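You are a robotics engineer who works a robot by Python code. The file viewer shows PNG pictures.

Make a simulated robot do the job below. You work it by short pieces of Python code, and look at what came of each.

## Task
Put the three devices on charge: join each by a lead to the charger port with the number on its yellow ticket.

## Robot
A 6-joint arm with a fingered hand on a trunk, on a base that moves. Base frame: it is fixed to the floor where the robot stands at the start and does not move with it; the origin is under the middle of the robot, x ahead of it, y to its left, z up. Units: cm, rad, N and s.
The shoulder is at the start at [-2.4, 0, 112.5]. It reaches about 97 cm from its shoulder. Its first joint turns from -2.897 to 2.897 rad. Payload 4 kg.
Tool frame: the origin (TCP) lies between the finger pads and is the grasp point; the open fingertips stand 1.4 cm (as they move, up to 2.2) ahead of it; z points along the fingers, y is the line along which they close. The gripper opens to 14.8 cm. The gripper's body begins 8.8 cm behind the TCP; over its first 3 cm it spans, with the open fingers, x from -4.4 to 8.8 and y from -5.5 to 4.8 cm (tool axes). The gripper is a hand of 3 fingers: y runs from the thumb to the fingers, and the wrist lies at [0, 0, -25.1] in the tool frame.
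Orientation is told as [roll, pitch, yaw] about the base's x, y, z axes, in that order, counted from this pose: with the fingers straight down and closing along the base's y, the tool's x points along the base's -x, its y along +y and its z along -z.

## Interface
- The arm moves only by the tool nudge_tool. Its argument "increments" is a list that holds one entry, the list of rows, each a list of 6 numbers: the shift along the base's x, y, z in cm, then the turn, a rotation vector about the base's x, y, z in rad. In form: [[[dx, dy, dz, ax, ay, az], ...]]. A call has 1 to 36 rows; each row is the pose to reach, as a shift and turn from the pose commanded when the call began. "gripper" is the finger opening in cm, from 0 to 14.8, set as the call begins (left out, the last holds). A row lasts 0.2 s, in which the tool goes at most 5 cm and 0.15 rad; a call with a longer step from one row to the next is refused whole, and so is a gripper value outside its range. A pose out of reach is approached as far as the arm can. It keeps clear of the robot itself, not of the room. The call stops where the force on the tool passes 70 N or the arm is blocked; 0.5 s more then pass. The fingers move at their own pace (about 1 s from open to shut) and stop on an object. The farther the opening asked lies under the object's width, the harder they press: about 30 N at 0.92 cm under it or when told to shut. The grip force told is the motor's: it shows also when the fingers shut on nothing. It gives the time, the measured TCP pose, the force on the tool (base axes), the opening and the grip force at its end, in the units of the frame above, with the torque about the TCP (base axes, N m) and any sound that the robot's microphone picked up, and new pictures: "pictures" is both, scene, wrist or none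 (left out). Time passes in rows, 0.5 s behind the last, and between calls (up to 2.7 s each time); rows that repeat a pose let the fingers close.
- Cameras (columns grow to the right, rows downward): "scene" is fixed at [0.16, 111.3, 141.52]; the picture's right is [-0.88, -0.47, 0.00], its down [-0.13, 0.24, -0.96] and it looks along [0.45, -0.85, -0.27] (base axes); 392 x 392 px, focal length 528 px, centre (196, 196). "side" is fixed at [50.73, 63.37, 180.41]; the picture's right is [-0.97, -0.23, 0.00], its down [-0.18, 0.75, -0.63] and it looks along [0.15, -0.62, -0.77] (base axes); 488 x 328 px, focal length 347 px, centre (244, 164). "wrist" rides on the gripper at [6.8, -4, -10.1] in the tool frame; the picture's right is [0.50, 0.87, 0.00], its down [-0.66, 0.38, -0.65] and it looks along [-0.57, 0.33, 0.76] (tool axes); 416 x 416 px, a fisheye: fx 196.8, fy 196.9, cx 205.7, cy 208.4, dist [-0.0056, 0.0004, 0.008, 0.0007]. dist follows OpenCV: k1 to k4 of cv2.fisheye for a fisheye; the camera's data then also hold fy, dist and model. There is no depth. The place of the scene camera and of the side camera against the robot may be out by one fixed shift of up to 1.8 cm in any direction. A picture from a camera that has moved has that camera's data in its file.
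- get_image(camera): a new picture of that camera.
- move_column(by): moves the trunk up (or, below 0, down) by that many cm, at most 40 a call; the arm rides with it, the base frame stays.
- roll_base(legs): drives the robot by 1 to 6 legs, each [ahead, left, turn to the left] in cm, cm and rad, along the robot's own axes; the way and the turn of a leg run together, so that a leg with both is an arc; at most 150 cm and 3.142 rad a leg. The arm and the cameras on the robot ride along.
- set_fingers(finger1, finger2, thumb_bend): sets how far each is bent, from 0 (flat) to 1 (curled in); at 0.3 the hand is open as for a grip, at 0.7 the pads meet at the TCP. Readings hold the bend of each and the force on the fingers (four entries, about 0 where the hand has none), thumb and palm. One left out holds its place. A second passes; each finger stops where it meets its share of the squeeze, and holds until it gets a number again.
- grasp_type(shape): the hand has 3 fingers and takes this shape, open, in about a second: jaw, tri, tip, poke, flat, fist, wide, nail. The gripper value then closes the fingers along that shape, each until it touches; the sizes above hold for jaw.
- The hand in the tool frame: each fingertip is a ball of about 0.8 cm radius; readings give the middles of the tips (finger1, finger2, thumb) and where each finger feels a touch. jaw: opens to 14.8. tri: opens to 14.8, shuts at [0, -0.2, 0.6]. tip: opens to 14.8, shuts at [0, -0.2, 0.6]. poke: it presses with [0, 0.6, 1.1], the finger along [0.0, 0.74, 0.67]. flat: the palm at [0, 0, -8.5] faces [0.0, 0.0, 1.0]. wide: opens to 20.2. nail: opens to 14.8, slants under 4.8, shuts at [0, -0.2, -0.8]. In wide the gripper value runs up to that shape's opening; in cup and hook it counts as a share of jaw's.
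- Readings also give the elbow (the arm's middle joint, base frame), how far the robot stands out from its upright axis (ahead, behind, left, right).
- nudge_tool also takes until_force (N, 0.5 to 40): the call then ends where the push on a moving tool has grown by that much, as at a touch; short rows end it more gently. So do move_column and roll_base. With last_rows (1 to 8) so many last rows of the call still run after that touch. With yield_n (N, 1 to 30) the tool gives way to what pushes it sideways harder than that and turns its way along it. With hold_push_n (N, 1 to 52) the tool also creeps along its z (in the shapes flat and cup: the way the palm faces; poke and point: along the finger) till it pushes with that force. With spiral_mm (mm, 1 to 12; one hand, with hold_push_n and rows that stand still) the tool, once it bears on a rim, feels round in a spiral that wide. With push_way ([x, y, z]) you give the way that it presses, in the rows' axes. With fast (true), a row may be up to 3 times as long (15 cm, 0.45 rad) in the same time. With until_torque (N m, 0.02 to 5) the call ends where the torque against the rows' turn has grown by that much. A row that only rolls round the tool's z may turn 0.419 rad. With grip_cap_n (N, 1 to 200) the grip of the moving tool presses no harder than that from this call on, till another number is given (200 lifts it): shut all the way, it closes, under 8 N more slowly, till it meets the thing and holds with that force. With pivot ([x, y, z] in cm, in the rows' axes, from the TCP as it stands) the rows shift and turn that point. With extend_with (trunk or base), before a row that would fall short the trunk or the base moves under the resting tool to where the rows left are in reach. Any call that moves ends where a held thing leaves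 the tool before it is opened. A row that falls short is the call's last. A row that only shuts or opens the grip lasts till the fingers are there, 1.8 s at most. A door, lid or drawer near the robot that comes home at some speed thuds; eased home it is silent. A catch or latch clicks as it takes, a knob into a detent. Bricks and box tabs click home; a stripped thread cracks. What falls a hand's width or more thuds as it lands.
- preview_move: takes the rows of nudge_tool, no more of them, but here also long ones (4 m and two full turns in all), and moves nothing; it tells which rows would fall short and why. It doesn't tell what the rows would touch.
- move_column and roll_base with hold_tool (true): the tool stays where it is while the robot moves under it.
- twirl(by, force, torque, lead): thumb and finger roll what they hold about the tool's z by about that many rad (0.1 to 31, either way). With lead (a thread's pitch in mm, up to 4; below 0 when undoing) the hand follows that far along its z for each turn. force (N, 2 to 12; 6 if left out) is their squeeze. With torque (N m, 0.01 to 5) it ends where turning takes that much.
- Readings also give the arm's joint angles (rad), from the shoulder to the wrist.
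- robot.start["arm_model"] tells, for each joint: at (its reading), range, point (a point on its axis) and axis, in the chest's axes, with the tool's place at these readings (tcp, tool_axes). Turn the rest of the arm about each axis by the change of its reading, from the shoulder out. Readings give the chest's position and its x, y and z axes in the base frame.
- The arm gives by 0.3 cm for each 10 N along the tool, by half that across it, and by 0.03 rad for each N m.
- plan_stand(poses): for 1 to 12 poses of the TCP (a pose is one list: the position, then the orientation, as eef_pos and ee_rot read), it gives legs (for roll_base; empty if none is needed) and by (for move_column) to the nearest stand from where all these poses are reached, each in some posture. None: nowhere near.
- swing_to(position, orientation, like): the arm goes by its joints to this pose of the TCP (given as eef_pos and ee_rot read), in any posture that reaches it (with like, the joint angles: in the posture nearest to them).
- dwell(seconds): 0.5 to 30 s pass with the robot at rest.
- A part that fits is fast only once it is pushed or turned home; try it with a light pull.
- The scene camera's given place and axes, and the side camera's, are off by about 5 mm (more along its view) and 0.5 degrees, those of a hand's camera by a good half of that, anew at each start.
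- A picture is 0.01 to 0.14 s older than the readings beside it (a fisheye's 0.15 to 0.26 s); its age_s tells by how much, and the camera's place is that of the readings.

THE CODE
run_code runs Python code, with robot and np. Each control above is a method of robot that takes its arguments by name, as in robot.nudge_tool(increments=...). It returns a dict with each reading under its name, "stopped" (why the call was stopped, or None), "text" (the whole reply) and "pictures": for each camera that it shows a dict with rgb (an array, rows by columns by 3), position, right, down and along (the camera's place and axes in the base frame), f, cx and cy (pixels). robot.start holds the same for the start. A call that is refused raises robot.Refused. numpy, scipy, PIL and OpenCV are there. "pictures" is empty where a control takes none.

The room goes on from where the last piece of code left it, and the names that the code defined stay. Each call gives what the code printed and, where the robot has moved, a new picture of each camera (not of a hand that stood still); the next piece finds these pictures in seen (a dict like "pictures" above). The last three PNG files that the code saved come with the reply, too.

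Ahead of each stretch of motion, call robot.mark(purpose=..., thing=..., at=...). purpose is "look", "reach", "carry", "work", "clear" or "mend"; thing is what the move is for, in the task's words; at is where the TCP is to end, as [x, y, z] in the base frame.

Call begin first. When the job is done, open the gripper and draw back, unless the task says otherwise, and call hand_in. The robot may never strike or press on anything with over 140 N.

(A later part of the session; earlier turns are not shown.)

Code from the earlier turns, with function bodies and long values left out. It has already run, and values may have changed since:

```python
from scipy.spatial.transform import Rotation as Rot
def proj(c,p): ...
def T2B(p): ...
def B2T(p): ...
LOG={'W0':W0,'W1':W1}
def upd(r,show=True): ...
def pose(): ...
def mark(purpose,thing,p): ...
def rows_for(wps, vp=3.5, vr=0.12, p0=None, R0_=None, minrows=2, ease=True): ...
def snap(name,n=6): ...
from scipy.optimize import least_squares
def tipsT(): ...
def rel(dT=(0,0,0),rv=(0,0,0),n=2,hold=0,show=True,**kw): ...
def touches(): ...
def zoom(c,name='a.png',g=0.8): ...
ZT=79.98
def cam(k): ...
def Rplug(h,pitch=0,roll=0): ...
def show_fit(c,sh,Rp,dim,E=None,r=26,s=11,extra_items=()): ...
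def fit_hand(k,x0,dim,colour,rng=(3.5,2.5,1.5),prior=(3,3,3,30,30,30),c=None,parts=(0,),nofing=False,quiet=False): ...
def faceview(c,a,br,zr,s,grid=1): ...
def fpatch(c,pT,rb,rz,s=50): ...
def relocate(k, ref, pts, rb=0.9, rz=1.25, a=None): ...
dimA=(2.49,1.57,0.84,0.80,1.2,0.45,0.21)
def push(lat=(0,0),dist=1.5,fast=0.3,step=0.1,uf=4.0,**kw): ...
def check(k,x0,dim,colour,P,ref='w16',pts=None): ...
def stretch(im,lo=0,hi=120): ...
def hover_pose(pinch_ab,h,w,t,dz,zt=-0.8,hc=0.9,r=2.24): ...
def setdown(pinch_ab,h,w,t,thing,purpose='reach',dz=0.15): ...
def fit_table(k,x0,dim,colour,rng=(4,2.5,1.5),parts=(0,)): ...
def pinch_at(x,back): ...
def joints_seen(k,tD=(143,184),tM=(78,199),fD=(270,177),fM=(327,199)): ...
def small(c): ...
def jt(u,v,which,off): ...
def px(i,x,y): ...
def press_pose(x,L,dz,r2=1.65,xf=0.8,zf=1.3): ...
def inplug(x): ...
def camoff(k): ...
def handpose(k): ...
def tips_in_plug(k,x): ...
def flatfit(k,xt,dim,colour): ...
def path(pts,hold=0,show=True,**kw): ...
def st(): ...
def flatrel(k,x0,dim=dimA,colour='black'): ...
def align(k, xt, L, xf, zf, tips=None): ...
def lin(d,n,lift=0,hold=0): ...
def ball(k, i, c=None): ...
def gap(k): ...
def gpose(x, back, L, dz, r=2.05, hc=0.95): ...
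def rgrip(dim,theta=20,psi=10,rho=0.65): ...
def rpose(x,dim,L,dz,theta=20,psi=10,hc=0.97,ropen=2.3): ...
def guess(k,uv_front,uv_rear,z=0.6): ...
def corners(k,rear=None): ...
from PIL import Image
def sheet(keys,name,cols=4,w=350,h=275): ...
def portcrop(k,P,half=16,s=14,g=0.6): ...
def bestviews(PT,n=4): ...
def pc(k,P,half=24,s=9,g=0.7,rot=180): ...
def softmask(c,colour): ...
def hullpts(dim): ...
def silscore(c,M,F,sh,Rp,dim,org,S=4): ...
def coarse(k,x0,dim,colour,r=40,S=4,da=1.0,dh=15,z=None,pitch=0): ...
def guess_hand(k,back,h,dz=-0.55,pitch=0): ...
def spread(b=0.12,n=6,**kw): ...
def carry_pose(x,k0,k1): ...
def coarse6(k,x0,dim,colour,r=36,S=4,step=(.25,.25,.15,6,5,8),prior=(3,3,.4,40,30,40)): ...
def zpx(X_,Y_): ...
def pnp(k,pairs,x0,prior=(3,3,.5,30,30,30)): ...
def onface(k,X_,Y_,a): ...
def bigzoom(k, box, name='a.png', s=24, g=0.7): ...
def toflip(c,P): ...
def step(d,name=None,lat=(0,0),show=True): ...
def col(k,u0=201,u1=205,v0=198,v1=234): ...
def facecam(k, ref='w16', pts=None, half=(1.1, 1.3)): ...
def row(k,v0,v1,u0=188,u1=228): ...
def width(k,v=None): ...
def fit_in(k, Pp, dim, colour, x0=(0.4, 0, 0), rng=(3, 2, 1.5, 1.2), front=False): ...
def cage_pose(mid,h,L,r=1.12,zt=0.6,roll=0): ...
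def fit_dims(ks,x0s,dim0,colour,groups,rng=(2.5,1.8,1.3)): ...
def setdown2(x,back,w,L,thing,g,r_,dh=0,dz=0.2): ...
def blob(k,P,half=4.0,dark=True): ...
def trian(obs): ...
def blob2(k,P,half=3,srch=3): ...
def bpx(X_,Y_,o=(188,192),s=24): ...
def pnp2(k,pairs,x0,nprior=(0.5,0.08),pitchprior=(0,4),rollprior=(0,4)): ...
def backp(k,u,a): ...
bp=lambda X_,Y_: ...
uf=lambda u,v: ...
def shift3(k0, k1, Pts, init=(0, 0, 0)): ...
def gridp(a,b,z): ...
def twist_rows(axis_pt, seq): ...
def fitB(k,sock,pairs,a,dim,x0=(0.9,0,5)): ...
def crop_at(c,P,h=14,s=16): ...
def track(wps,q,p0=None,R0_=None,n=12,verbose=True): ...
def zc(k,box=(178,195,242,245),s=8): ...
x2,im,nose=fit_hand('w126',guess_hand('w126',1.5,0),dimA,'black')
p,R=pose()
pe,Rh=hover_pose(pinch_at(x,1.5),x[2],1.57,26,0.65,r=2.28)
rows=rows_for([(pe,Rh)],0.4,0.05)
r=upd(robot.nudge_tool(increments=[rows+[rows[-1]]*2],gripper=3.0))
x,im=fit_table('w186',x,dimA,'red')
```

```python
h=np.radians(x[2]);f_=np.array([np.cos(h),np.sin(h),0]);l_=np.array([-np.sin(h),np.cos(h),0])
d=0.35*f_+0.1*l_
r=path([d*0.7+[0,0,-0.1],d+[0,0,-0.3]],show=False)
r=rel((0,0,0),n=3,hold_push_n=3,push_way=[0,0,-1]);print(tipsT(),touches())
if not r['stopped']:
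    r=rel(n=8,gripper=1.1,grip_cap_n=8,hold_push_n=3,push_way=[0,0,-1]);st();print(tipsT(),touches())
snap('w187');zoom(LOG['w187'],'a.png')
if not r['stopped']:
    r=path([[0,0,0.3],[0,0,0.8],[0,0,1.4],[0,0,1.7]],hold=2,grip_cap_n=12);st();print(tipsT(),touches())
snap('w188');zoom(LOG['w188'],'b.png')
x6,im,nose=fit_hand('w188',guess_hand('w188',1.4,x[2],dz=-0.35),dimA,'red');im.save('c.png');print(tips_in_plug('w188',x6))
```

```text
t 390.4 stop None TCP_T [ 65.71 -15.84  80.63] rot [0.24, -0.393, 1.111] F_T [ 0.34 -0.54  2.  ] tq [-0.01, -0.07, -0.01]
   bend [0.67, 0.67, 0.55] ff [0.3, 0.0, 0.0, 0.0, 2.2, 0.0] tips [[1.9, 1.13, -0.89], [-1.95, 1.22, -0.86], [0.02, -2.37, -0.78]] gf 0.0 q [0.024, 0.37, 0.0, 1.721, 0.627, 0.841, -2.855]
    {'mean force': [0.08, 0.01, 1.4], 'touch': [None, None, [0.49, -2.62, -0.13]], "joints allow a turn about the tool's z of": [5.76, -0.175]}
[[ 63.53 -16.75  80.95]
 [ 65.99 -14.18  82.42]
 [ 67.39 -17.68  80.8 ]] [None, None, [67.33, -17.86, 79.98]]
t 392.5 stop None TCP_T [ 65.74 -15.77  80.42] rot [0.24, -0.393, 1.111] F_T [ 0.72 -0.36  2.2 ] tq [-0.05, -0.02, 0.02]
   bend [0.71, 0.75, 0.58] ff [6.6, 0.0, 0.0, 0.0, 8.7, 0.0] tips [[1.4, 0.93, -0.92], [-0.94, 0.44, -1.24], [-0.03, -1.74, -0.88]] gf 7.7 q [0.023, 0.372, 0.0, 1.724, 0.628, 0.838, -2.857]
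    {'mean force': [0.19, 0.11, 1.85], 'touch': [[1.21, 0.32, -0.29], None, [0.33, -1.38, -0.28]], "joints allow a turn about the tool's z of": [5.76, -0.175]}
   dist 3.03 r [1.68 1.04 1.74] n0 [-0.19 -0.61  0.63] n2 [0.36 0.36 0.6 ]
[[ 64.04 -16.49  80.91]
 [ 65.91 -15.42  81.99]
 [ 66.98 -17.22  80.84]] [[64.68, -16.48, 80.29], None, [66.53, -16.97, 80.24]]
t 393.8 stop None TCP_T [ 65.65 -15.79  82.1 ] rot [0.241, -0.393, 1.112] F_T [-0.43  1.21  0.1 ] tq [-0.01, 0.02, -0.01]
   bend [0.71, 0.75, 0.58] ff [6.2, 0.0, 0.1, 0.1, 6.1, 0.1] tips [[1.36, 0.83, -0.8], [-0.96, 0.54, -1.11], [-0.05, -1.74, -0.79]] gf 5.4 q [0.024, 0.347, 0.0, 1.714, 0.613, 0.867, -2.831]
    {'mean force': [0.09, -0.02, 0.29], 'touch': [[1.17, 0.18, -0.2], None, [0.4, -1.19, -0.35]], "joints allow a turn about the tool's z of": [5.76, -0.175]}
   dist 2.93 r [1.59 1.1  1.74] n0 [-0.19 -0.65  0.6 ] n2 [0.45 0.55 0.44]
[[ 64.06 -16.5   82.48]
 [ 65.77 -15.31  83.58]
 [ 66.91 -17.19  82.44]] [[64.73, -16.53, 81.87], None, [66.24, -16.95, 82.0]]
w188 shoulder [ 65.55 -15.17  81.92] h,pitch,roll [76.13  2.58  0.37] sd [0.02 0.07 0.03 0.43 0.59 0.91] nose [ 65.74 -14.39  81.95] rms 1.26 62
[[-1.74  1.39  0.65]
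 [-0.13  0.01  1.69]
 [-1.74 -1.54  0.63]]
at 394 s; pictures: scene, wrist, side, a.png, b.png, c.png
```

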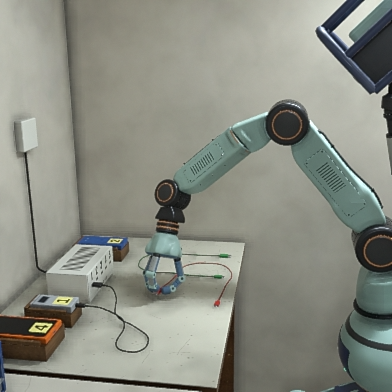

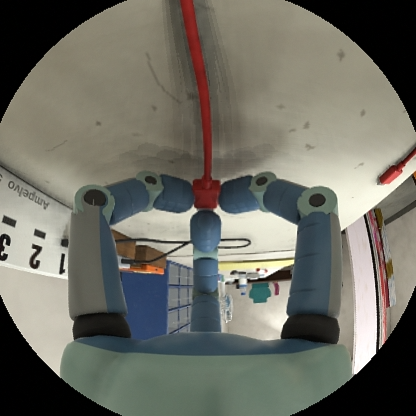

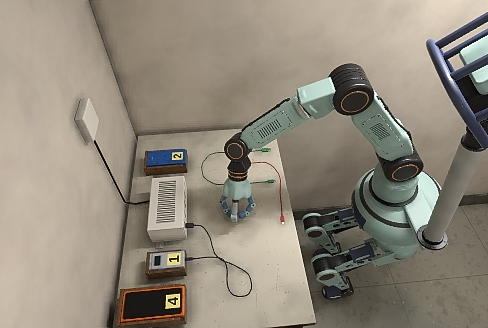

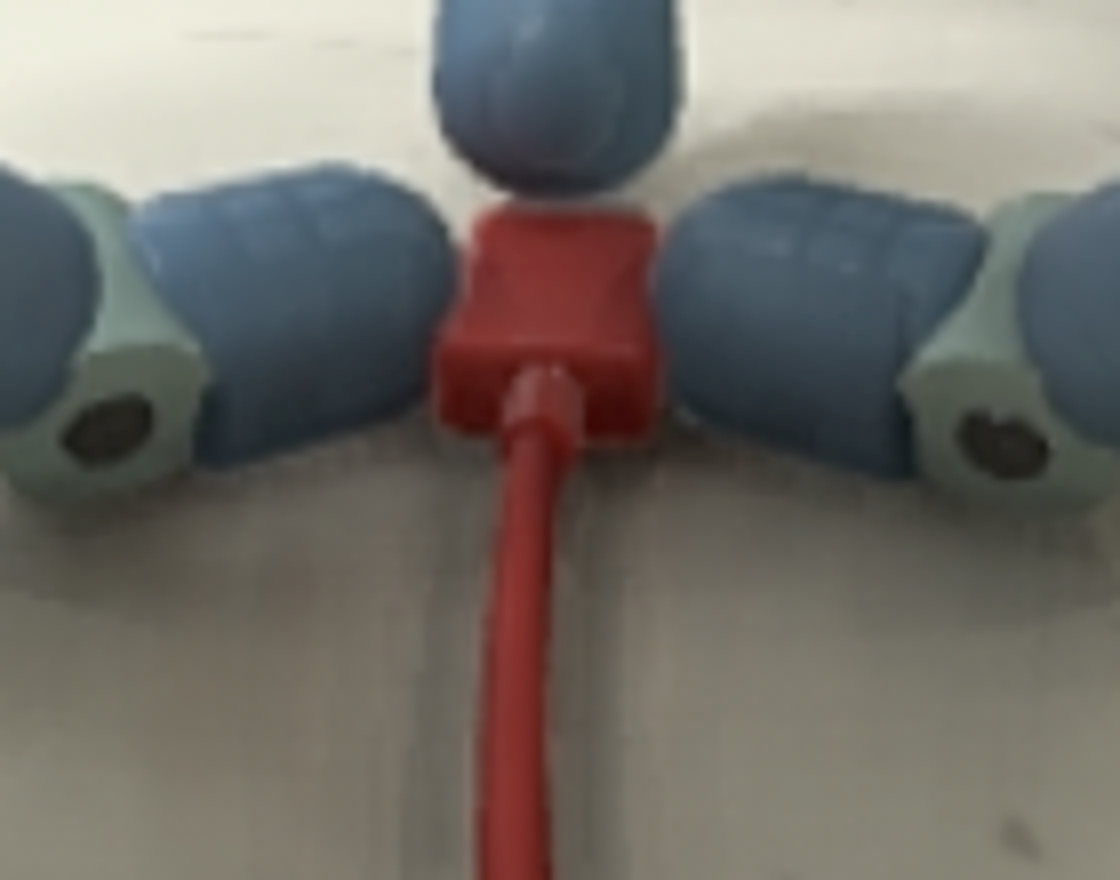

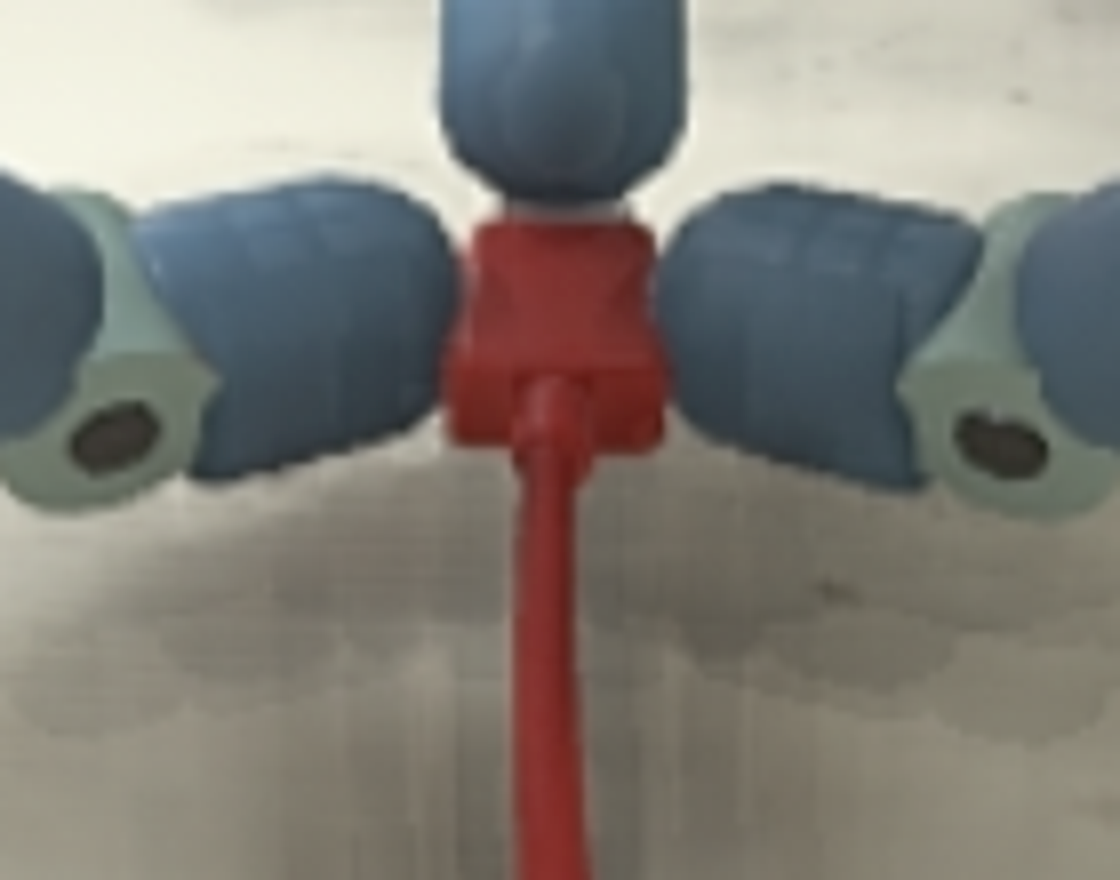

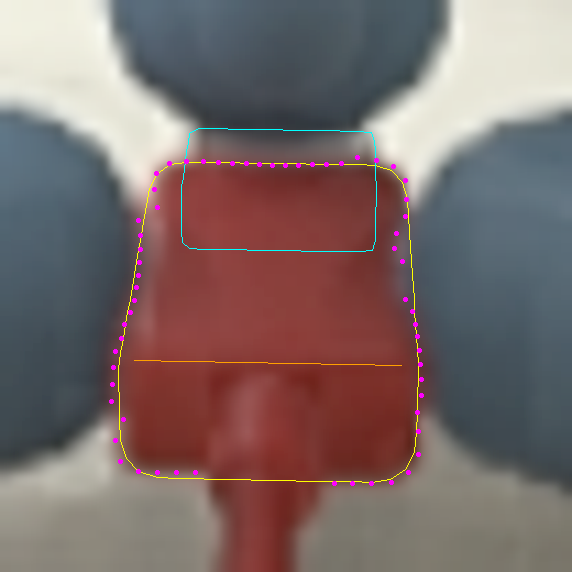

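```python
ks=['w%d'%i for i in range(113,125)]
W=Image.new('RGB',(420*4,330*3))
for i,k in enumerate(ks):
    if k not in LOG:continue
    W.paste(zc(k,(140,170,280,280),3),(420*(i%4),330*(i//4)));t=LOG[k]['tips'];R_=LOG[k]['R']
    print(k,B2T(LOG[k]['tcp']).round(2),'lean',round(np.degrees(np.arccos(-R_[2,2]))),t[0],t[2],np.hypot(t[:,0],t[:,1]).round(2),np.linalg.norm(t[0]-t[2]).round(2))
W.save('a.png')
```

```text
w113 [ 74.17 -13.79  86.87] lean 27 [ 1.36  0.91 -0.9 ] [ 0.   -1.75 -0.78] [1.64 3.79 1.75] 2.99
w114 [ 74.17 -13.79  86.87] lean 27 [ 1.36  0.91 -0.9 ] [ 0.   -1.75 -0.78] [1.64 3.79 1.75] 2.99
w115 [ 79.28 -13.31  86.18] lean 29 [ 1.36  0.91 -0.9 ] [ 0.   -1.75 -0.78] [1.64 2.05 1.75] 2.99
w116 [ 74.86 -13.45  86.85] lean 26 [ 1.31  0.79 -0.9 ] [ 0.01 -1.77 -0.79] [1.53 8.49 1.77] 2.87
w117 [ 68.32 -16.85  82.15] lean 11 [ 1.31  0.79 -0.9 ] [ 0.01 -1.77 -0.79] [1.53 8.47 1.77] 2.87
w118 [ 66.8  -13.44  81.94] lean 10 [ 1.31  0.79 -0.9 ] [ 0.01 -1.77 -0.79] [1.53 8.47 1.77] 2.87
w119 [ 66.98 -13.07  80.63] lean 8 [ 1.31  0.79 -0.9 ] [ 0.01 -1.77 -0.79] [1.53 8.47 1.77] 2.87
w120 [ 66.92 -13.31  83.25] lean 8 [ 2.08  1.17 -0.8 ] [ 0.01 -2.59 -0.76] [2.39 2.58 2.59] 4.29
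w121 [ 67.67 -12.54  80.67] lean 25 [ 1.94  1.1  -0.82] [-0.04 -2.23 -0.74] [2.23 2.31 2.23] 3.88
w122 [ 67.61 -12.7   80.41] lean 25 [ 1.24  0.86 -0.97] [-0.02 -1.58 -0.92] [1.51 1.03 1.58] 2.75
w123 [ 69.16 -12.37  82.3 ] lean 25 [ 1.24  0.86 -0.97] [-0.04 -1.57 -0.81] [1.51 1.03 1.57] 2.75
w124 [ 70.66 -13.09  82.31] lean 29 [ 1.24  0.86 -0.83] [-0.03 -1.58 -0.87] [1.51 1.03 1.58] 2.75
at 394 s; pictures: a.png
```

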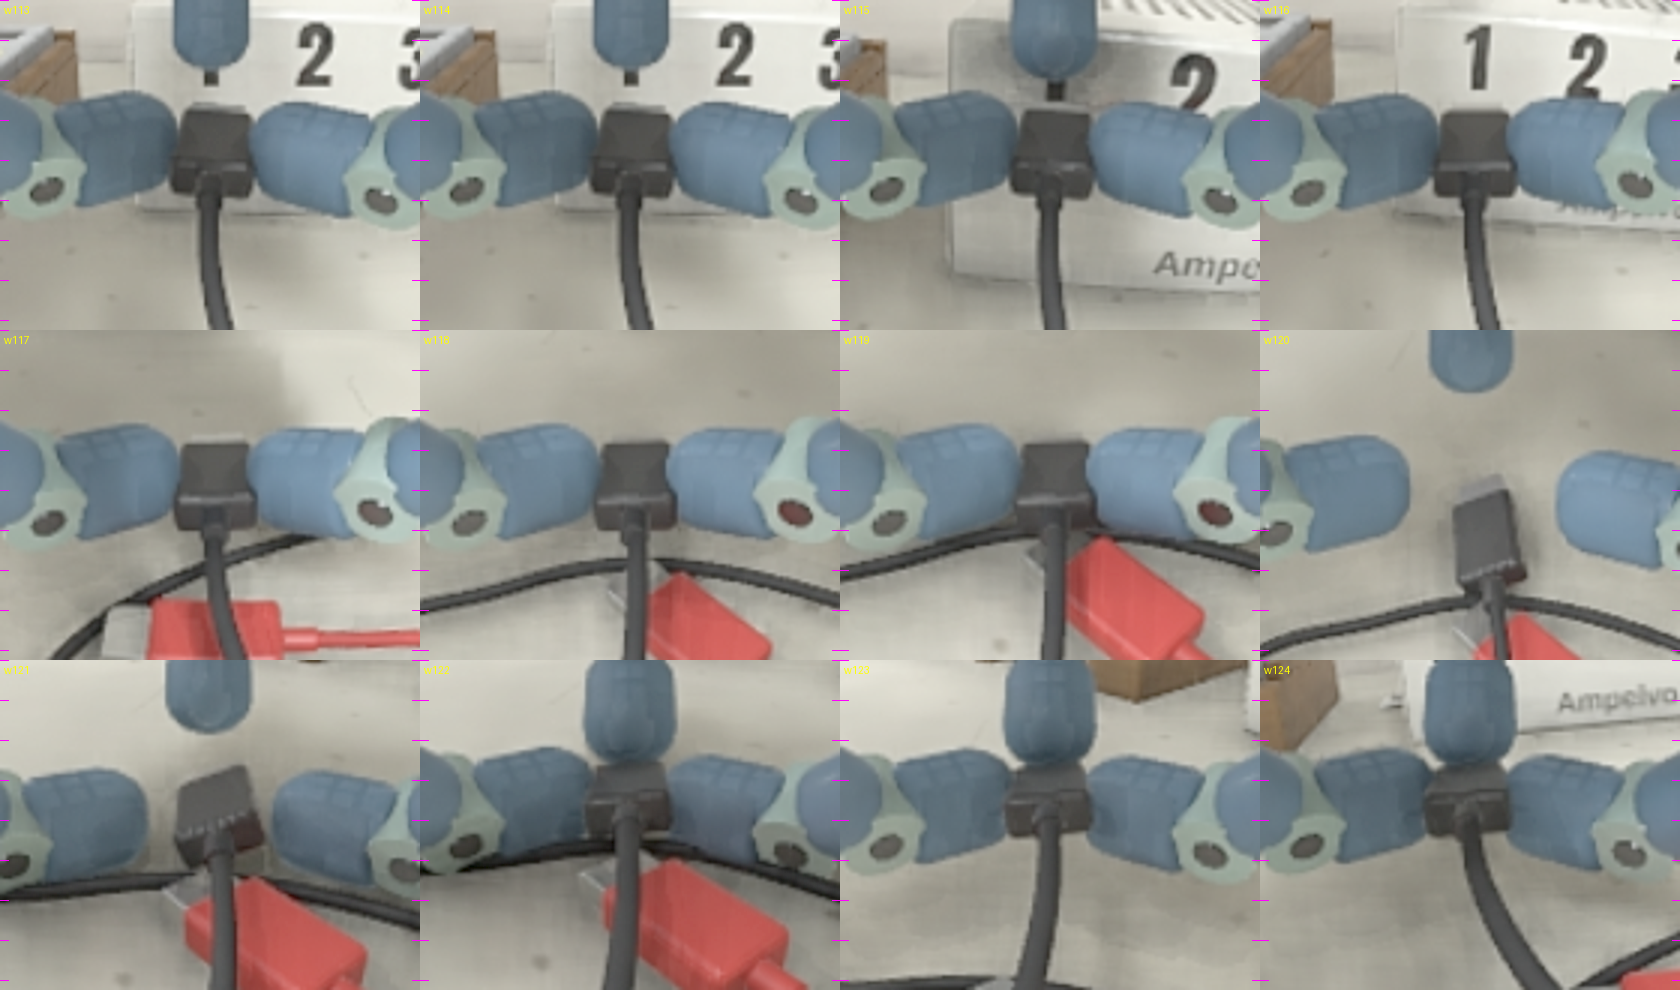

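```python
mark('carry','red lead, USB plug to port 4',T2B([80.5,-24.05,84.0]))
r=rel((0,0,0),n=3,gripper=0.75,grip_cap_n=14);st();print(tipsT(),touches())
snap('w189');zoom(LOG['w189'],'a.png')
```

```text
t 394.6 stop None TCP_T [ 65.65 -15.79  82.1 ] rot [0.242, -0.393, 1.112] F_T [ 0.2   0.57 -0.1 ] tq [0.02, -0.04, -0.01]
   bend [0.71, 0.75, 0.58] ff [6.7, 0.0, 0.0, 0.0, 6.8, 0.0] tips [[1.36, 0.83, -0.8], [-0.76, 0.47, -1.03], [-0.05, -1.74, -0.79]] gf 5.8 q [0.024, 0.347, 0.0, 1.714, 0.613, 0.867, -2.831]
    {'mean force': [0.16, 0.08, -0.35], 'touch': [[1.12, 0.16, -0.22], None, [0.41, -1.23, -0.31]], "joints allow a turn about the tool's z of": [5.76, -0.175]}
   dist 2.93 r [1.59 0.89 1.74] n0 [-0.24 -0.67  0.58] n2 [0.46 0.51 0.48]
[[ 64.06 -16.5   82.48]
 [ 65.7  -15.45  83.42]
 [ 66.91 -17.19  82.44]] [[64.77, -16.51, 81.9], None, [66.27, -16.96, 81.95]]
at 395 s; pictures: scene, wrist, side, a.png
```

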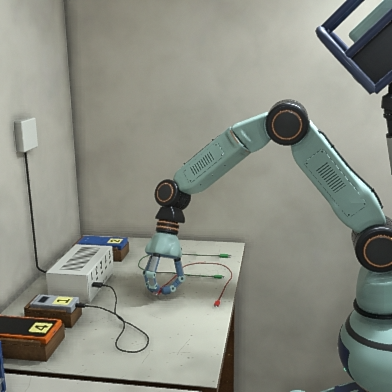

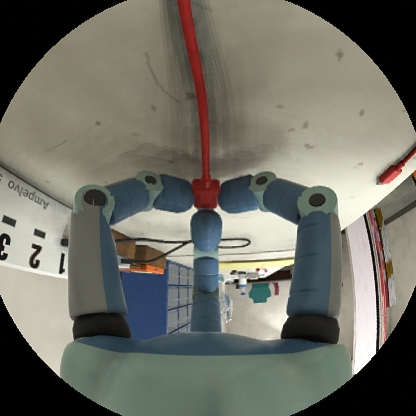

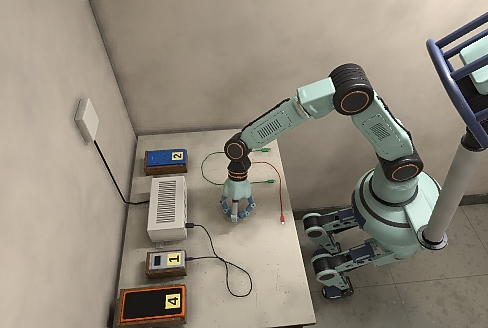

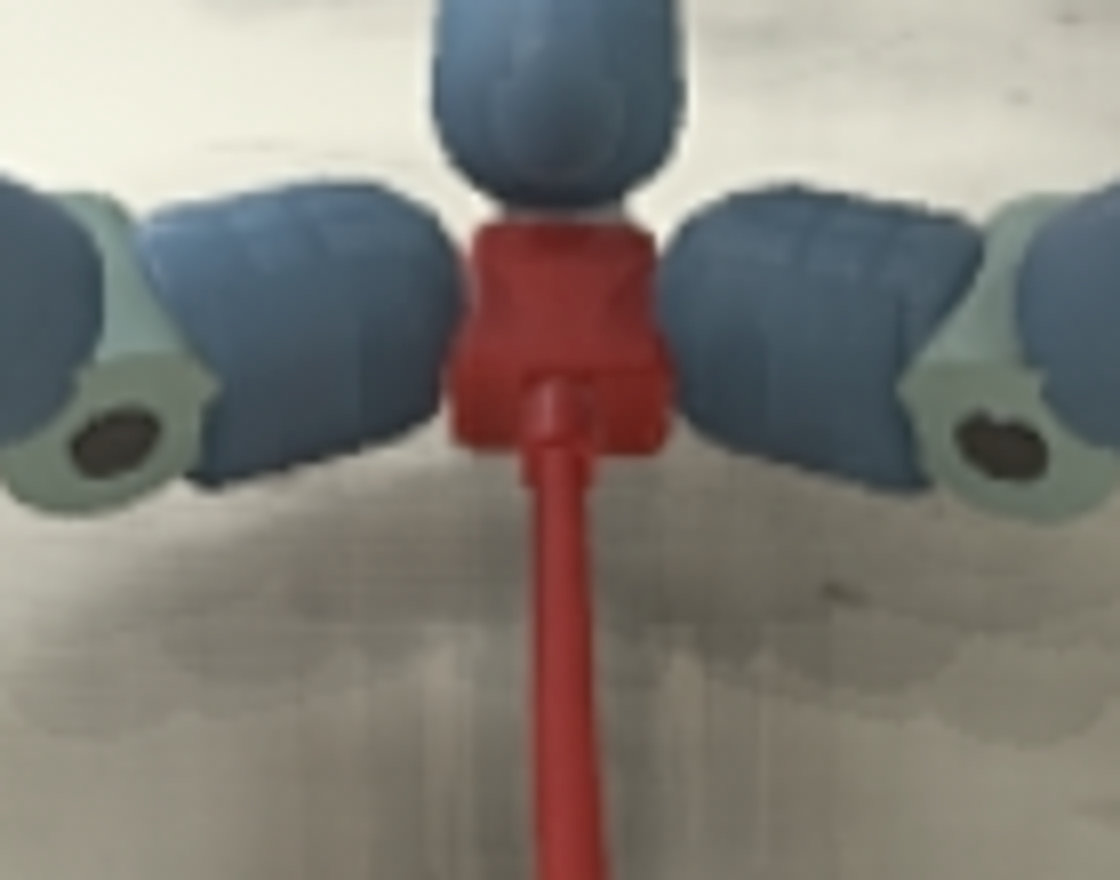

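```python
for i in range(6):
    r=upd(robot.set_fingers(finger2=0.12),False);print(r['t'],r['bend'],r['finger forces'],r['stopped']);st()
    if r['stopped'] or min(r['finger forces'][0],r['finger forces'][4])<4.0:break
    if np.hypot(*r['fingertips'][1][:2])>9.3:break
print(tipsT(),touches())
snap('w190');zoom(LOG['w190'],'a.png')
x6,im,nose=fit_hand('w190',x6,dimA,'red');im.save('b.png');print(tips_in_plug('w190',x6))
```

```text
395.9 [0.71, 0.56, 0.59] [6.7, 0.1, 0.1, 0.0, 6.7, 0.0] None
   dist 2.90 r [1.61 3.59 1.74] n0 [-0.22 -0.57  0.57] n2 [0.46 0.58 0.62]
397.2 [0.71, 0.36, 0.58] [7.1, 0.0, 0.0, 0.0, 7.1, 0.0] None
   dist 3.02 r [1.68 7.2  1.74] n0 [-0.23 -0.68  0.57] n2 [0.49 0.51 0.51]
398.2 [0.71, 0.3, 0.99] [6.7, 0.1, 0.0, 0.1, 6.8, 0.0] None
   dist 2.76 r [1.66 8.3  1.58] n0 [-0.11 -0.68  0.61] n2 [0.37 0.46 0.43]
399.1 [0.71, 0.19, 0.57] [6.4, 0.0, 0.0, 0.0, 6.6, 0.0] None
   dist 2.76 r [1.66 9.45 1.58] n0 [-0.15 -0.5   0.45] n2 [0.37 0.4  0.3 ]
[[ 64.04 -16.58  82.39]
 [ 67.56  -7.64  86.49]
 [ 66.73 -17.19  82.55]] [[64.55, -16.6, 81.93], None, [66.21, -17.05, 82.23]]
w190 shoulder [ 65.55 -14.81  81.76] h,pitch,roll [78.78  4.51 -1.3 ] sd [0.02 0.1  0.04 0.63 0.79 1.04] nose [ 65.71 -14.02  81.82] rms 1.52 58
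[[-2.08  1.38  0.85]
 [ 7.66 -0.44  4.14]
 [-2.16 -1.38  0.95]]
at 399 s; pictures: scene, wrist, side, a.png, b.png
```

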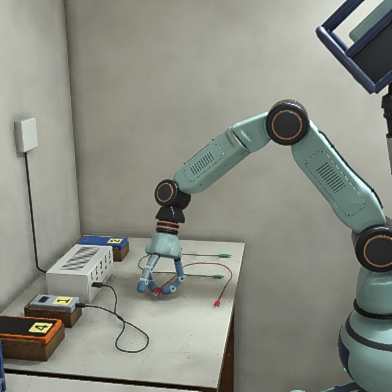

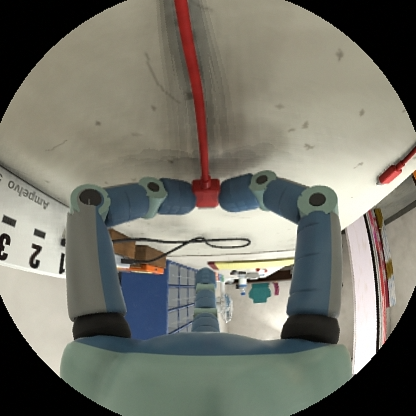

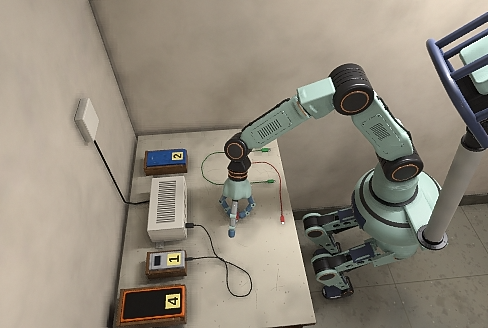

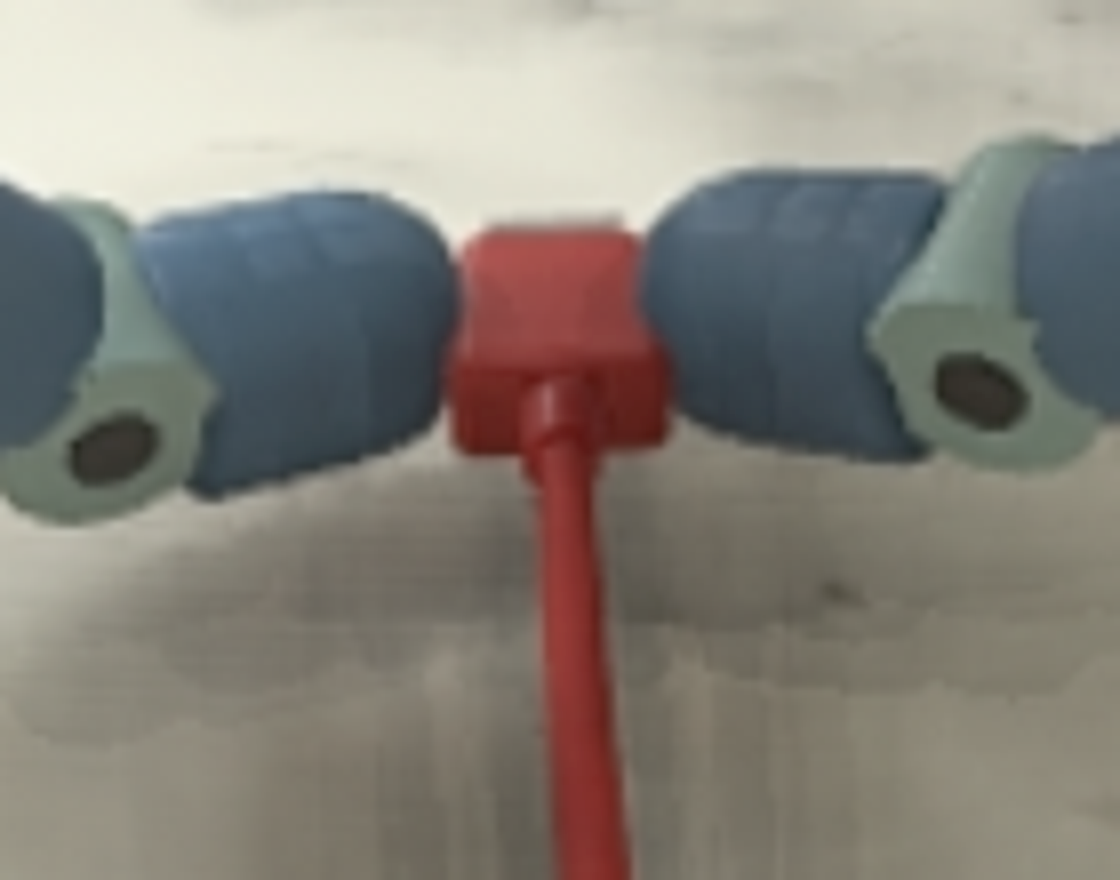

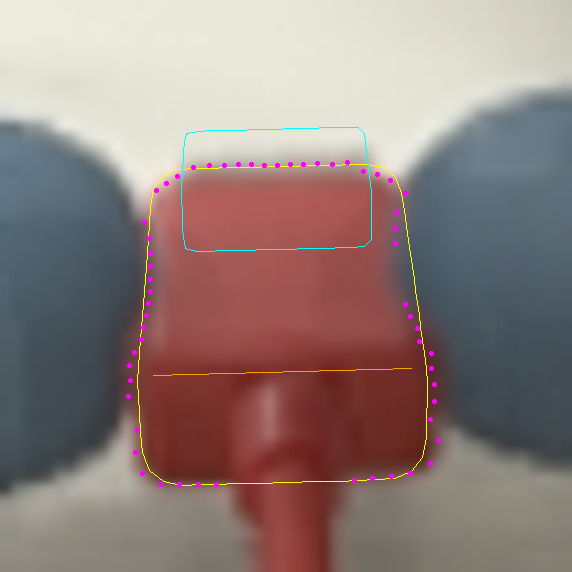

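```python
from scipy.ndimage import map_coordinates, gaussian_filter1d
def chan(c,colour):
    I=c['rgb'].astype(float)
    if colour=='red':return I[...,0]-0.5*(I[...,1]+I[...,2])
    return I[...,1]-0.5*(I[...,0]+I[...,2])
def feats(dim):
    L,W,H=dim[:3];w=W/2;h=H/2
    F={}
    # name: (points on the edge, outward 3D direction, channel, sign)
    F['rl']=([(-L,w,z) for z in (-.5*h,0,.4*h)],(0,1,0),'c')
    F['rr']=([(-L,-w,z) for z in (-.5*h,0,.4*h)],(0,-1,0),'c')
    F['bl']=([(-L,y,-h) for y in (.55*w,.72*w)],(0,0,-1),'c')
    F['br']=([(-L,-y,-h) for y in (.55*w,.72*w)],(0,0,-1),'c')
    F['tl']=([(-L,y,h) for y in (.4*w,.55*w,.7*w)],(0,0,-1),'l')
    F['tr']=([(-L,-y,h) for y in (.4*w,.55*w,.7*w)],(0,0,-1),'l')
    F['sl']=([(0,y,h) for y in (.1*w,.35*w,.6*w)],(0,0,1),'c')
    F['sr']=([(0,-y,h) for y in (.1*w,.35*w,.6*w)],(0,0,1),'c')
    F['fl']=([(x_,w,h*.8) for x_ in (-.15,-.3)],(0,1,0),'c')
    F['fr']=([(x_,-w,h*.8) for x_ in (-.15,-.3)],(0,-1,0),'c')
    return F
def meas(k,x,dim,colour,rg=2.5):
    c=cam(k);C=chan(c,colour);Lm=c['rgb'].astype(float)[...,0 if colour=='red' else 1]
    sh,Rp=T2B(x[:3]),Rplug(*x[3:6]);out={}
    ts=np.arange(-rg-2,rg+2.01,0.1)
    for n,(P,d,ch) in feats(dim).items():
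        P=np.array(P,float);U=proj(c,sh+P@Rp.T);U2=proj(c,sh+(P+0.1*np.array(d))@Rp.T)
        nn=(U2-U).mean(0);nn/=np.linalg.norm(nn)
        G=C if ch=='c' else Lm
        prof=np.mean([map_coordinates(G,[(u[1]+ts*nn[1]),(u[0]+ts*nn[0])],order=1) for u in U],0)
        g=-gaussian_filter1d(prof,6,order=1)*10;g[np.abs(ts)>rg]=-1e9;i=g.argmax()
        out[n]=(U.mean(0)+ts[i]*nn,nn,ts[i],g[i])
    return out
FB={}
def fit2(k,x0,dim,colour,bias=None,drop=(),prior=(3,3,3,15,15,10),table=False,rgs=(3,2,1.5),quiet=False):
    c=cam(k);x=np.array(x0,float);x00=x.copy();F=feats(dim);bias=bias if bias is not None else FB.get((colour,dim[1]),{})
    for rg in rgs:
        M_=meas(k,x,dim,colour,rg)
        def f(x):
            sh,Rp=T2B(x[:3]),Rplug(*x[3:6]);r=[]
            for n,(u,nn,t,g) in M_.items():
                if n in drop:continue
                U=proj(c,sh+np.array(F[n][0],float)@Rp.T).mean(0);r.append(((u-U)@nn-bias.get(n,0))/(0.5 if n[0]=='f' else 0.25))
            pr=(x-x00)/prior
            if table:pr=np.r_[pr,(x[2]-ZT-dim[2]/2)/.01,x[4]/.1,x[5]/.1]
            return np.r_[r,pr]
        s=least_squares(f,x,loss='soft_l1',x_scale=[.1,.1,.1,2,2,2]);x=s.x
    sd=np.sqrt(np.diag(np.linalg.inv(s.jac.T@s.jac)));sh,Rp=T2B(x[:3]),Rplug(*x[3:6]);nose=B2T(sh+Rp[:,0]*dim[3])
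    if not quiet:
        print(k,'sh',x[:3],'hpr',x[3:],'sd',sd,'nose',nose);print('   res',dict(zip([n for n in M_ if n not in drop],np.round(s.fun,1).tolist())))
    E=np.array([[0,*M_[n][0]] for n in M_ if n not in drop])
    return x,show_fit(c,sh,Rp,dim,E),nose
xt=[65.64,-15.45,ZT+.42,77.08,0,0]
m=meas('w186',xt,dimA,'red');print({n:(round(v[2],2),round(v[3])) for n,v in m.items()})
m2=meas('w180',[65.09,-15.64,ZT+.42,83.78,0,0],dimA,'red');print({n:(round(v[2],2),round(v[3])) for n,v in m2.items()})
FB[('red',dimA[1])]={n:v[2] for n,v in m.items()}
for k,x0 in (('w187',[65.7,-15.3,80.4,76,0,0]),('w188',[65.6,-15.3,81.95,76,0,0]),('w190',[65.55,-15.2,81.95,78,0,0])):
    x6,im,nose=fit2(k,x0,dimA,'red');print(tips_in_plug(k,x6)[[0,2]].round(2).tolist())
im.save('a.png')
```

```text
{'rl': (np.float64(-0.4), 11), 'rr': (np.float64(0.1), 9), 'bl': (np.float64(-1.2), 10), 'br': (np.float64(-1.1), 8), 'tl': (np.float64(1.4), 22), 'tr': (np.float64(1.4), 16), 'sl': (np.float64(-0.7), 27), 'sr': (np.float64(-0.6), 26), 'fl': (np.float64(-0.3), 22), 'fr': (np.float64(-1.0), 19)}
{'rl': (np.float64(-0.7), 11), 'rr': (np.float64(-0.7), 8), 'bl': (np.float64(-1.4), 11), 'br': (np.float64(-1.5), 9), 'tl': (np.float64(0.6), 18), 'tr': (np.float64(0.4), 14), 'sl': (np.float64(-0.8), 24), 'sr': (np.float64(-1.0), 24), 'fl': (np.float64(-0.6), 20), 'fr': (np.float64(-1.1), 17)}
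w187 sh [ 65.73 -15.39  80.49] hpr [72.81 -0.38  1.75] sd [0.05 0.09 0.04 1.08 0.45 1.16] nose [ 65.97 -14.63  80.49]
   res {'rl': -0.1, 'rr': -0.1, 'bl': -0.3, 'br': -0.0, 'tl': 0.2, 'tr': 0.1, 'sl': -0.3, 'sr': 0.2, 'fl': 1.0, 'fr': 1.0}
[[-1.53, 1.5, 0.41], [-1.35, -1.53, 0.43]]
w188 sh [ 65.53 -15.4   82.01] hpr [75.38  0.27  1.01] sd [0.06 0.1  0.04 1.34 0.55 1.41] nose [ 65.73 -14.63  82.01]
   res {'rl': -0.3, 'rr': -0.3, 'bl': -0.4, 'br': 0.5, 'tl': 0.7, 'tr': -0.8, 'sl': 0.3, 'sr': -0.3, 'fl': 1.3, 'fr': 1.3}
[[-1.55, 1.41, 0.48], [-1.51, -1.53, 0.49]]
w190 sh [ 65.41 -15.49  81.93] hpr [78.43 -3.16 -2.25] sd [0.04 0.12 0.05 0.79 0.62 1.59] nose [ 65.57 -14.71  81.89]
   res {'rl': -0.8, 'rr': -0.9, 'bl': 0.5, 'br': 0.9, 'tl': -0.1, 'tr': -2.0, 'sl': 0.8, 'sr': -0.4, 'fl': 0.0, 'fr': 0.1}
[[-1.47, 1.37, 0.45], [-1.55, -1.4, 0.5]]
at 399 s; pictures: a.png
```

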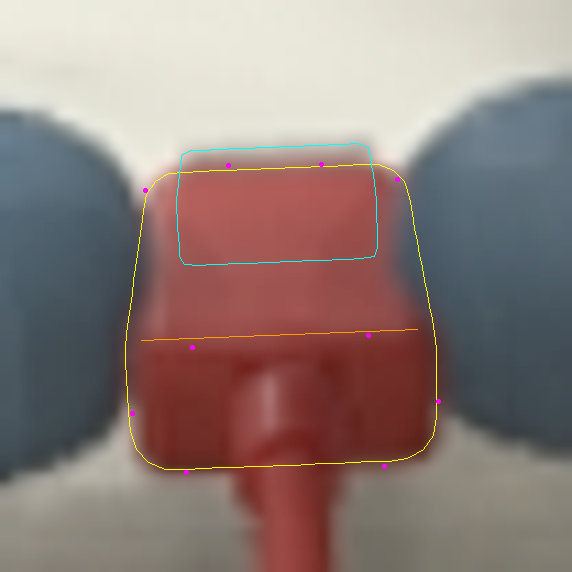

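```python
def plan_carry(k,x,dim,wps):
    # wps: list of (nose_T, heading, pitch, roll)
    p,R=handpose(k);sh,Rp=T2B(x[:3]),Rplug(*x[3:6]);nose=sh+Rp[:,0]*dim[3];out=[]
    for n,h,pi,ro in wps:
        dR=Rplug(h,pi,ro)@Rp.T;out.append((T2B(n)+dR@(p-nose),dR@R))
    return out,p,R
xh=x6.copy();xh[4]=-2.5;xh[5]=-1.5
w,p,R=plan_carry('w190',xh,dimA,[((66.3,-15.3,84.6),70,-1,-1),((74.5,-22.0,85.2),15,0,0),((78.8,-24.0,84.5),0,0,0),((80.6,-24.05,84.25),0,0,0)])
t=LOG['w190']['tips'];print([B2T(w[-1][0]+w[-1][1]@q).round(2) for q in t])
rows=rows_for(w,1.9,0.1,p0=p,R0_=R);print(len(rows),robot.preview_move(increments=[rows])['text'])
mark('carry','red lead, USB plug to port 4',w[-1][0])
```

```text
[array([ 78.33, -22.68,  84.7 ]), array([ 87.61, -24.48,  89.16]), array([ 78.25, -25.44,  84.79])]
17 every row is in reach
fingertips at the last pose, as now bent (base frame): [[81.6, 4.3, 84.6], [91.0, 5.7, 89.0], [82.5, 1.6, 84.7]]
at 399 s; pictures: scene, wrist, side
```

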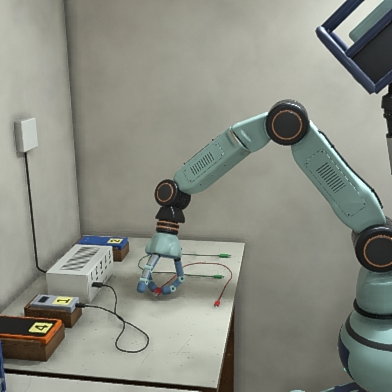

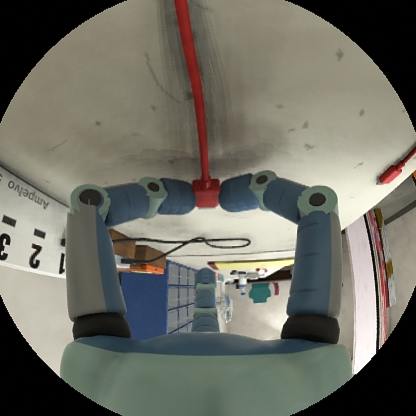

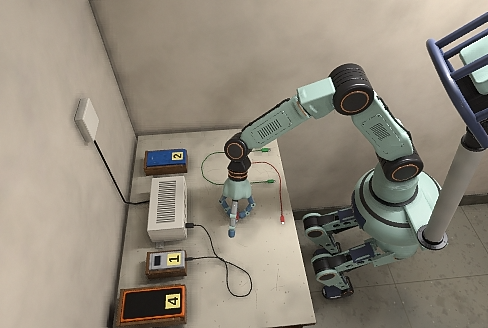

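```python
r=upd(robot.nudge_tool(increments=[rows+[rows[-1]]]));st();print(tipsT(),touches())
snap('w191',8);zoom(LOG['w191'],'a.png')
x6,im,nose=fit2('w191',carry_pose(xh,'w190','w191'),dimA,'red');im.save('b.png');print(tips_in_plug('w191',x6).round(2).tolist())
d=relocate('w191','w179',[np.array([81.66,-20.45,86.47]),np.array([81.66,-27.6,86.47])]);print(d)
faceview(cam('w191'),81.66,(-29,-19),(81,88),110).save('c.png')
```

```text
t 403.0 stop None TCP_T [ 79.7  -24.02  84.43] rot [0.292, -0.41, -0.274] F_T [-0.76  0.26 -0.7 ] tq [0.04, -0.01, 0.0]
   bend [0.71, 0.17, 0.57] ff [6.2, 0.0, 0.0, 0.1, 6.4, 0.1] tips [[1.46, 0.78, -0.75], [-8.44, 4.93, -0.3], [0.03, -1.58, -0.91]] gf 6.4 q [-0.019, 0.424, 0.0, 1.51, 0.021, 0.489, -1.031]
    {'touch': [[1.23, 0.19, -0.28], None, [0.39, -1.09, -0.61]], "joints allow a turn about the tool's z of": [4.014, -1.92]}
   dist 2.76 r [1.66 9.77 1.58] n0 [-0.23 -0.59  0.47] n2 [0.36 0.49 0.3 ]
[[ 78.6  -22.61  84.71]
 [ 88.15 -24.24  89.36]
 [ 78.53 -25.37  84.8 ]] [[78.73, -23.22, 84.24], None, [78.63, -24.76, 84.52]]
w191 sh [ 80.27 -23.86  84.11] hpr [ 1.13  2.12 -1.99] sd [0.11 0.03 0.04 0.76 0.51 1.2 ] nose [ 81.07 -23.85  84.14]
   res {'rl': 0.6, 'rr': 0.6, 'bl': -0.4, 'br': -0.6, 'tl': 0.3, 'tr': 0.4, 'sl': -0.1, 'sr': -0.1, 'fl': -0.1, 'fr': -0.1}
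[[-1.58, 1.37, 0.63], [8.09, -0.61, 4.87], [-1.7, -1.39, 0.63]]
   [ 81.66 -20.45  86.47] [ 0.04 -0.14] 0.97
   [ 81.66 -27.6   86.47] [ 0.06 -0.14] 0.94
[ 0.    0.05 -0.14]
at 403 s; pictures: scene, wrist, side, a.png, b.png, c.png
```

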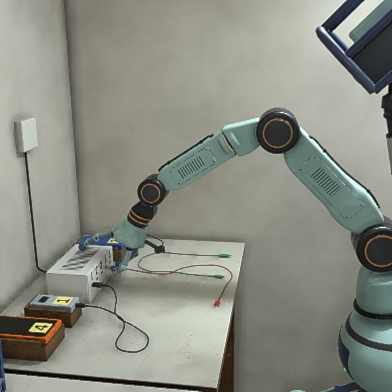

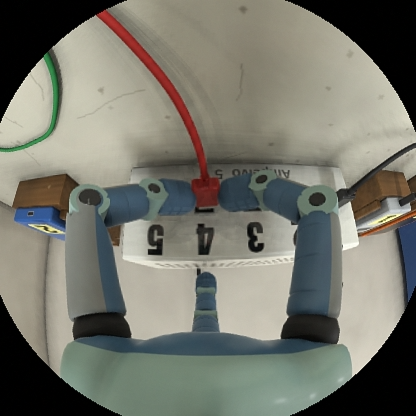

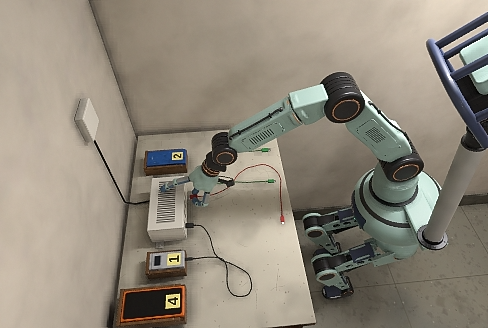

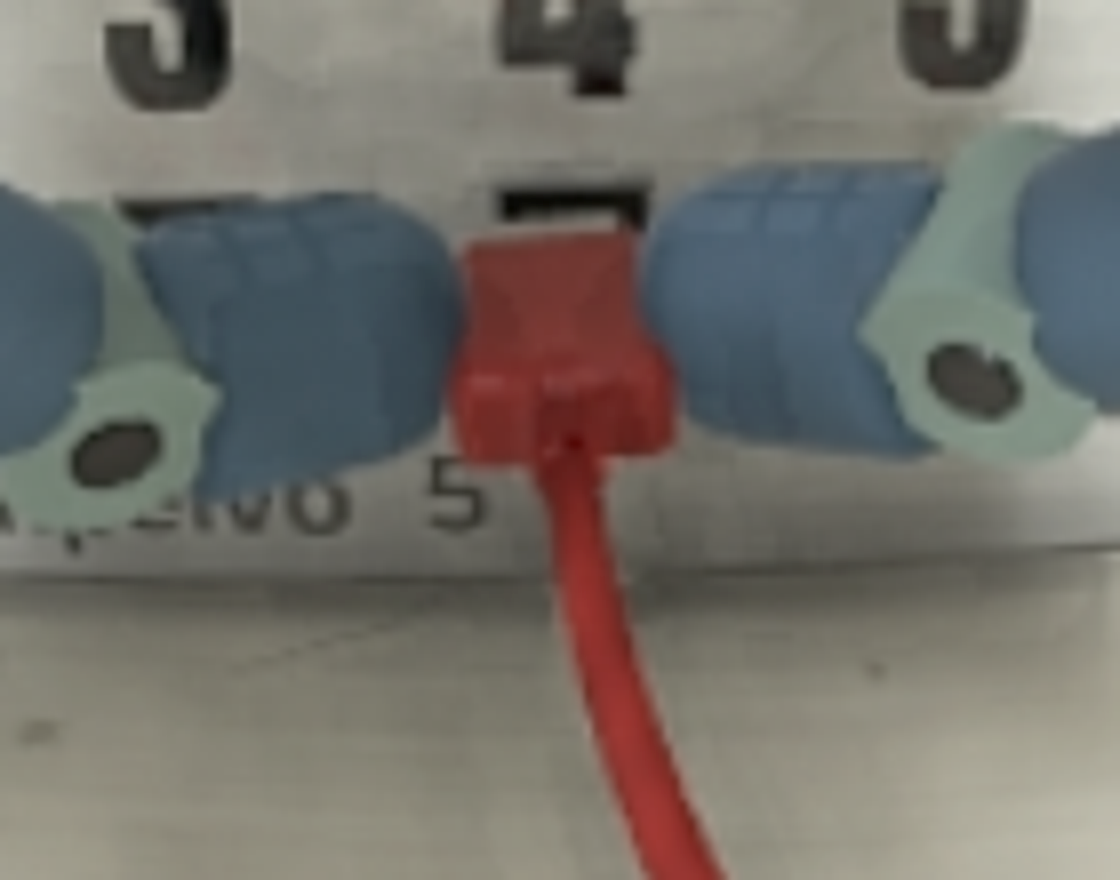

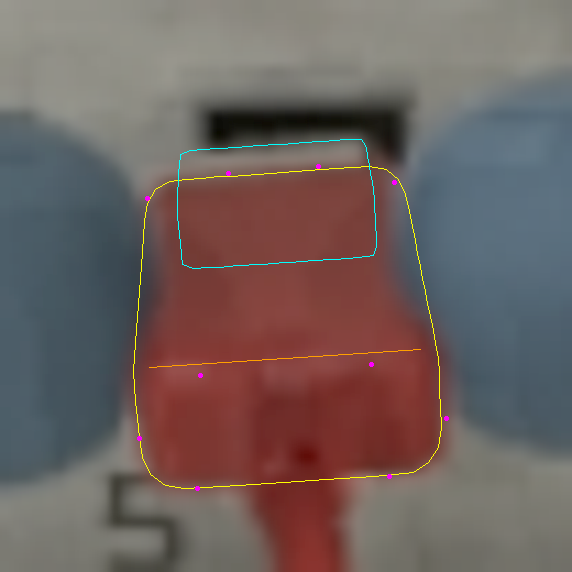

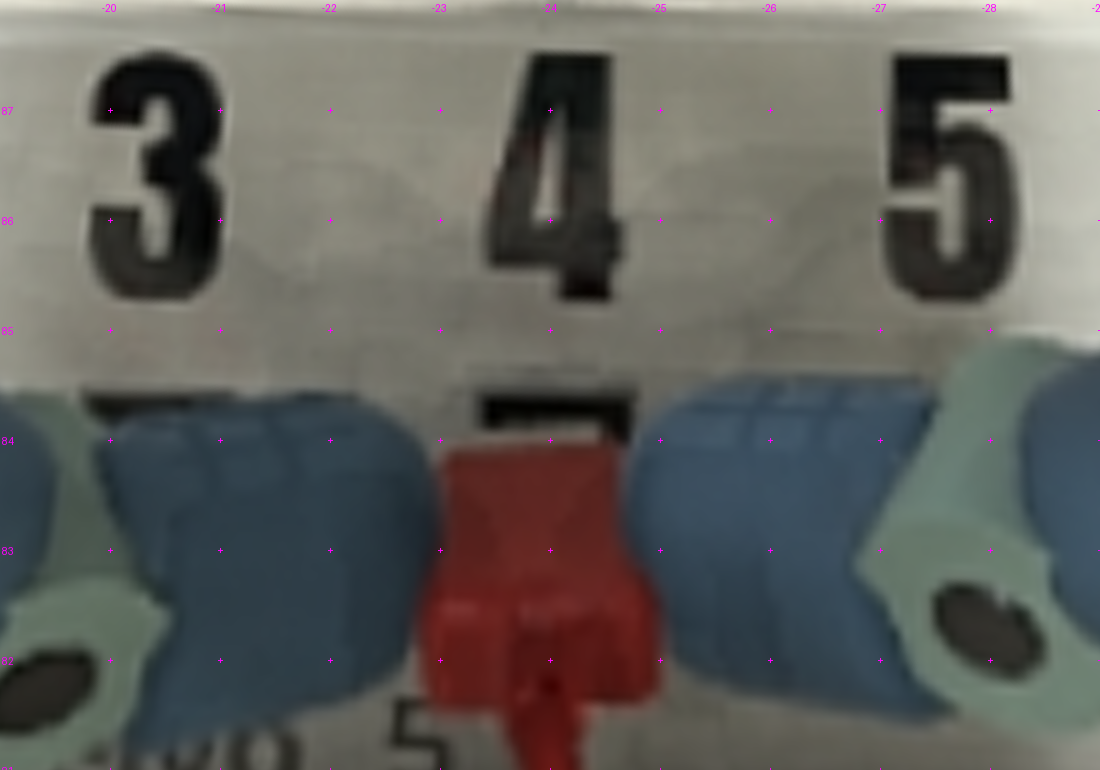

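```python
def adjust(k,x,dim,dn,dh=0,dp=0,dr=0,n=2,hold=1,**kw):
    # shift the nose by dn (T frame) and turn the plug about the nose by dh,dp,dr (deg)
    p,R=handpose(k);sh,Rp=T2B(x[:3]),Rplug(*x[3:6]);nose=sh+Rp[:,0]*dim[3]
    dR=Rplug(x[3]+dh,x[4]+dp,x[5]+dr)@Rp.T;d=nose+T2B(dn)+dR@(p-nose)-p;rv=Rot.from_matrix(dR).as_rotvec()
    rows=[np.r_[d*(i+1)/n,rv*(i+1)/n].round(5).tolist() for i in range(n)]
    return upd(robot.nudge_tool(increments=[rows+[rows[-1]]*hold],**kw))
p,R=pose();mark('work','red lead, USB plug into port 4',p+T2B([1.0,-0.2,-0.1]))
r=adjust('w191',x6,dimA,[0.3,-0.2,-0.1],dh=-0.8,dp=-0.7,dr=2.5);st()
xg=carry_pose(x6,'w191','w191')
snap('w192',8);zoom(LOG['w192'],'a.png')
x6,im,nose=fit2('w192',carry_pose(x6,'w191','w192'),dimA,'red');im.save('b.png');print(tips_in_plug('w192',x6).round(2).tolist())
faceview(cam('w192'),81.66,(-26,-22),(82.5,85.5),250,grid=0.5).save('c.png')
```

```text
t 403.7 stop None TCP_T [ 80.03 -24.38  84.31] rot [0.318, -0.376, -0.299] F_T [ 0.03 -0.54 -0.5 ] tq [0.01, 0.01, 0.02]
   bend [0.71, 0.17, 0.57] ff [6.2, 0.0, 0.0, 0.1, 6.4, 0.0] tips [[1.46, 0.78, -0.75], [-8.44, 4.93, -0.3], [0.03, -1.58, -0.91]] gf 6.5 q [-0.002, 0.442, 0.0, 1.48, 0.096, 0.518, -1.075]
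    {'touch': [[1.31, 0.14, -0.33], None, [0.33, -1.07, -0.61]], "joints allow a turn about the tool's z of": [4.014, -1.92]}
   dist 2.76 r [1.66 9.77 1.58] n0 [-0.15 -0.64  0.42] n2 [0.3  0.51 0.3 ]
w192 sh [ 80.65 -24.17  84.  ] hpr [-0.06  2.97 -0.89] sd [0.16 0.03 0.06 0.92 0.68 1.63] nose [ 81.45 -24.17  84.04]
   res {'rl': 1.3, 'rr': 1.2, 'bl': -0.9, 'br': -1.5, 'tl': 0.8, 'tr': 0.7, 'sl': -0.0, 'sr': -0.3, 'fl': 0.3, 'fr': 0.3}
[[-1.73, 1.37, 0.77], [8.07, -0.68, 4.69], [-1.84, -1.39, 0.71]]
at 404 s; pictures: scene, wrist, side, a.png, b.png, c.png
```

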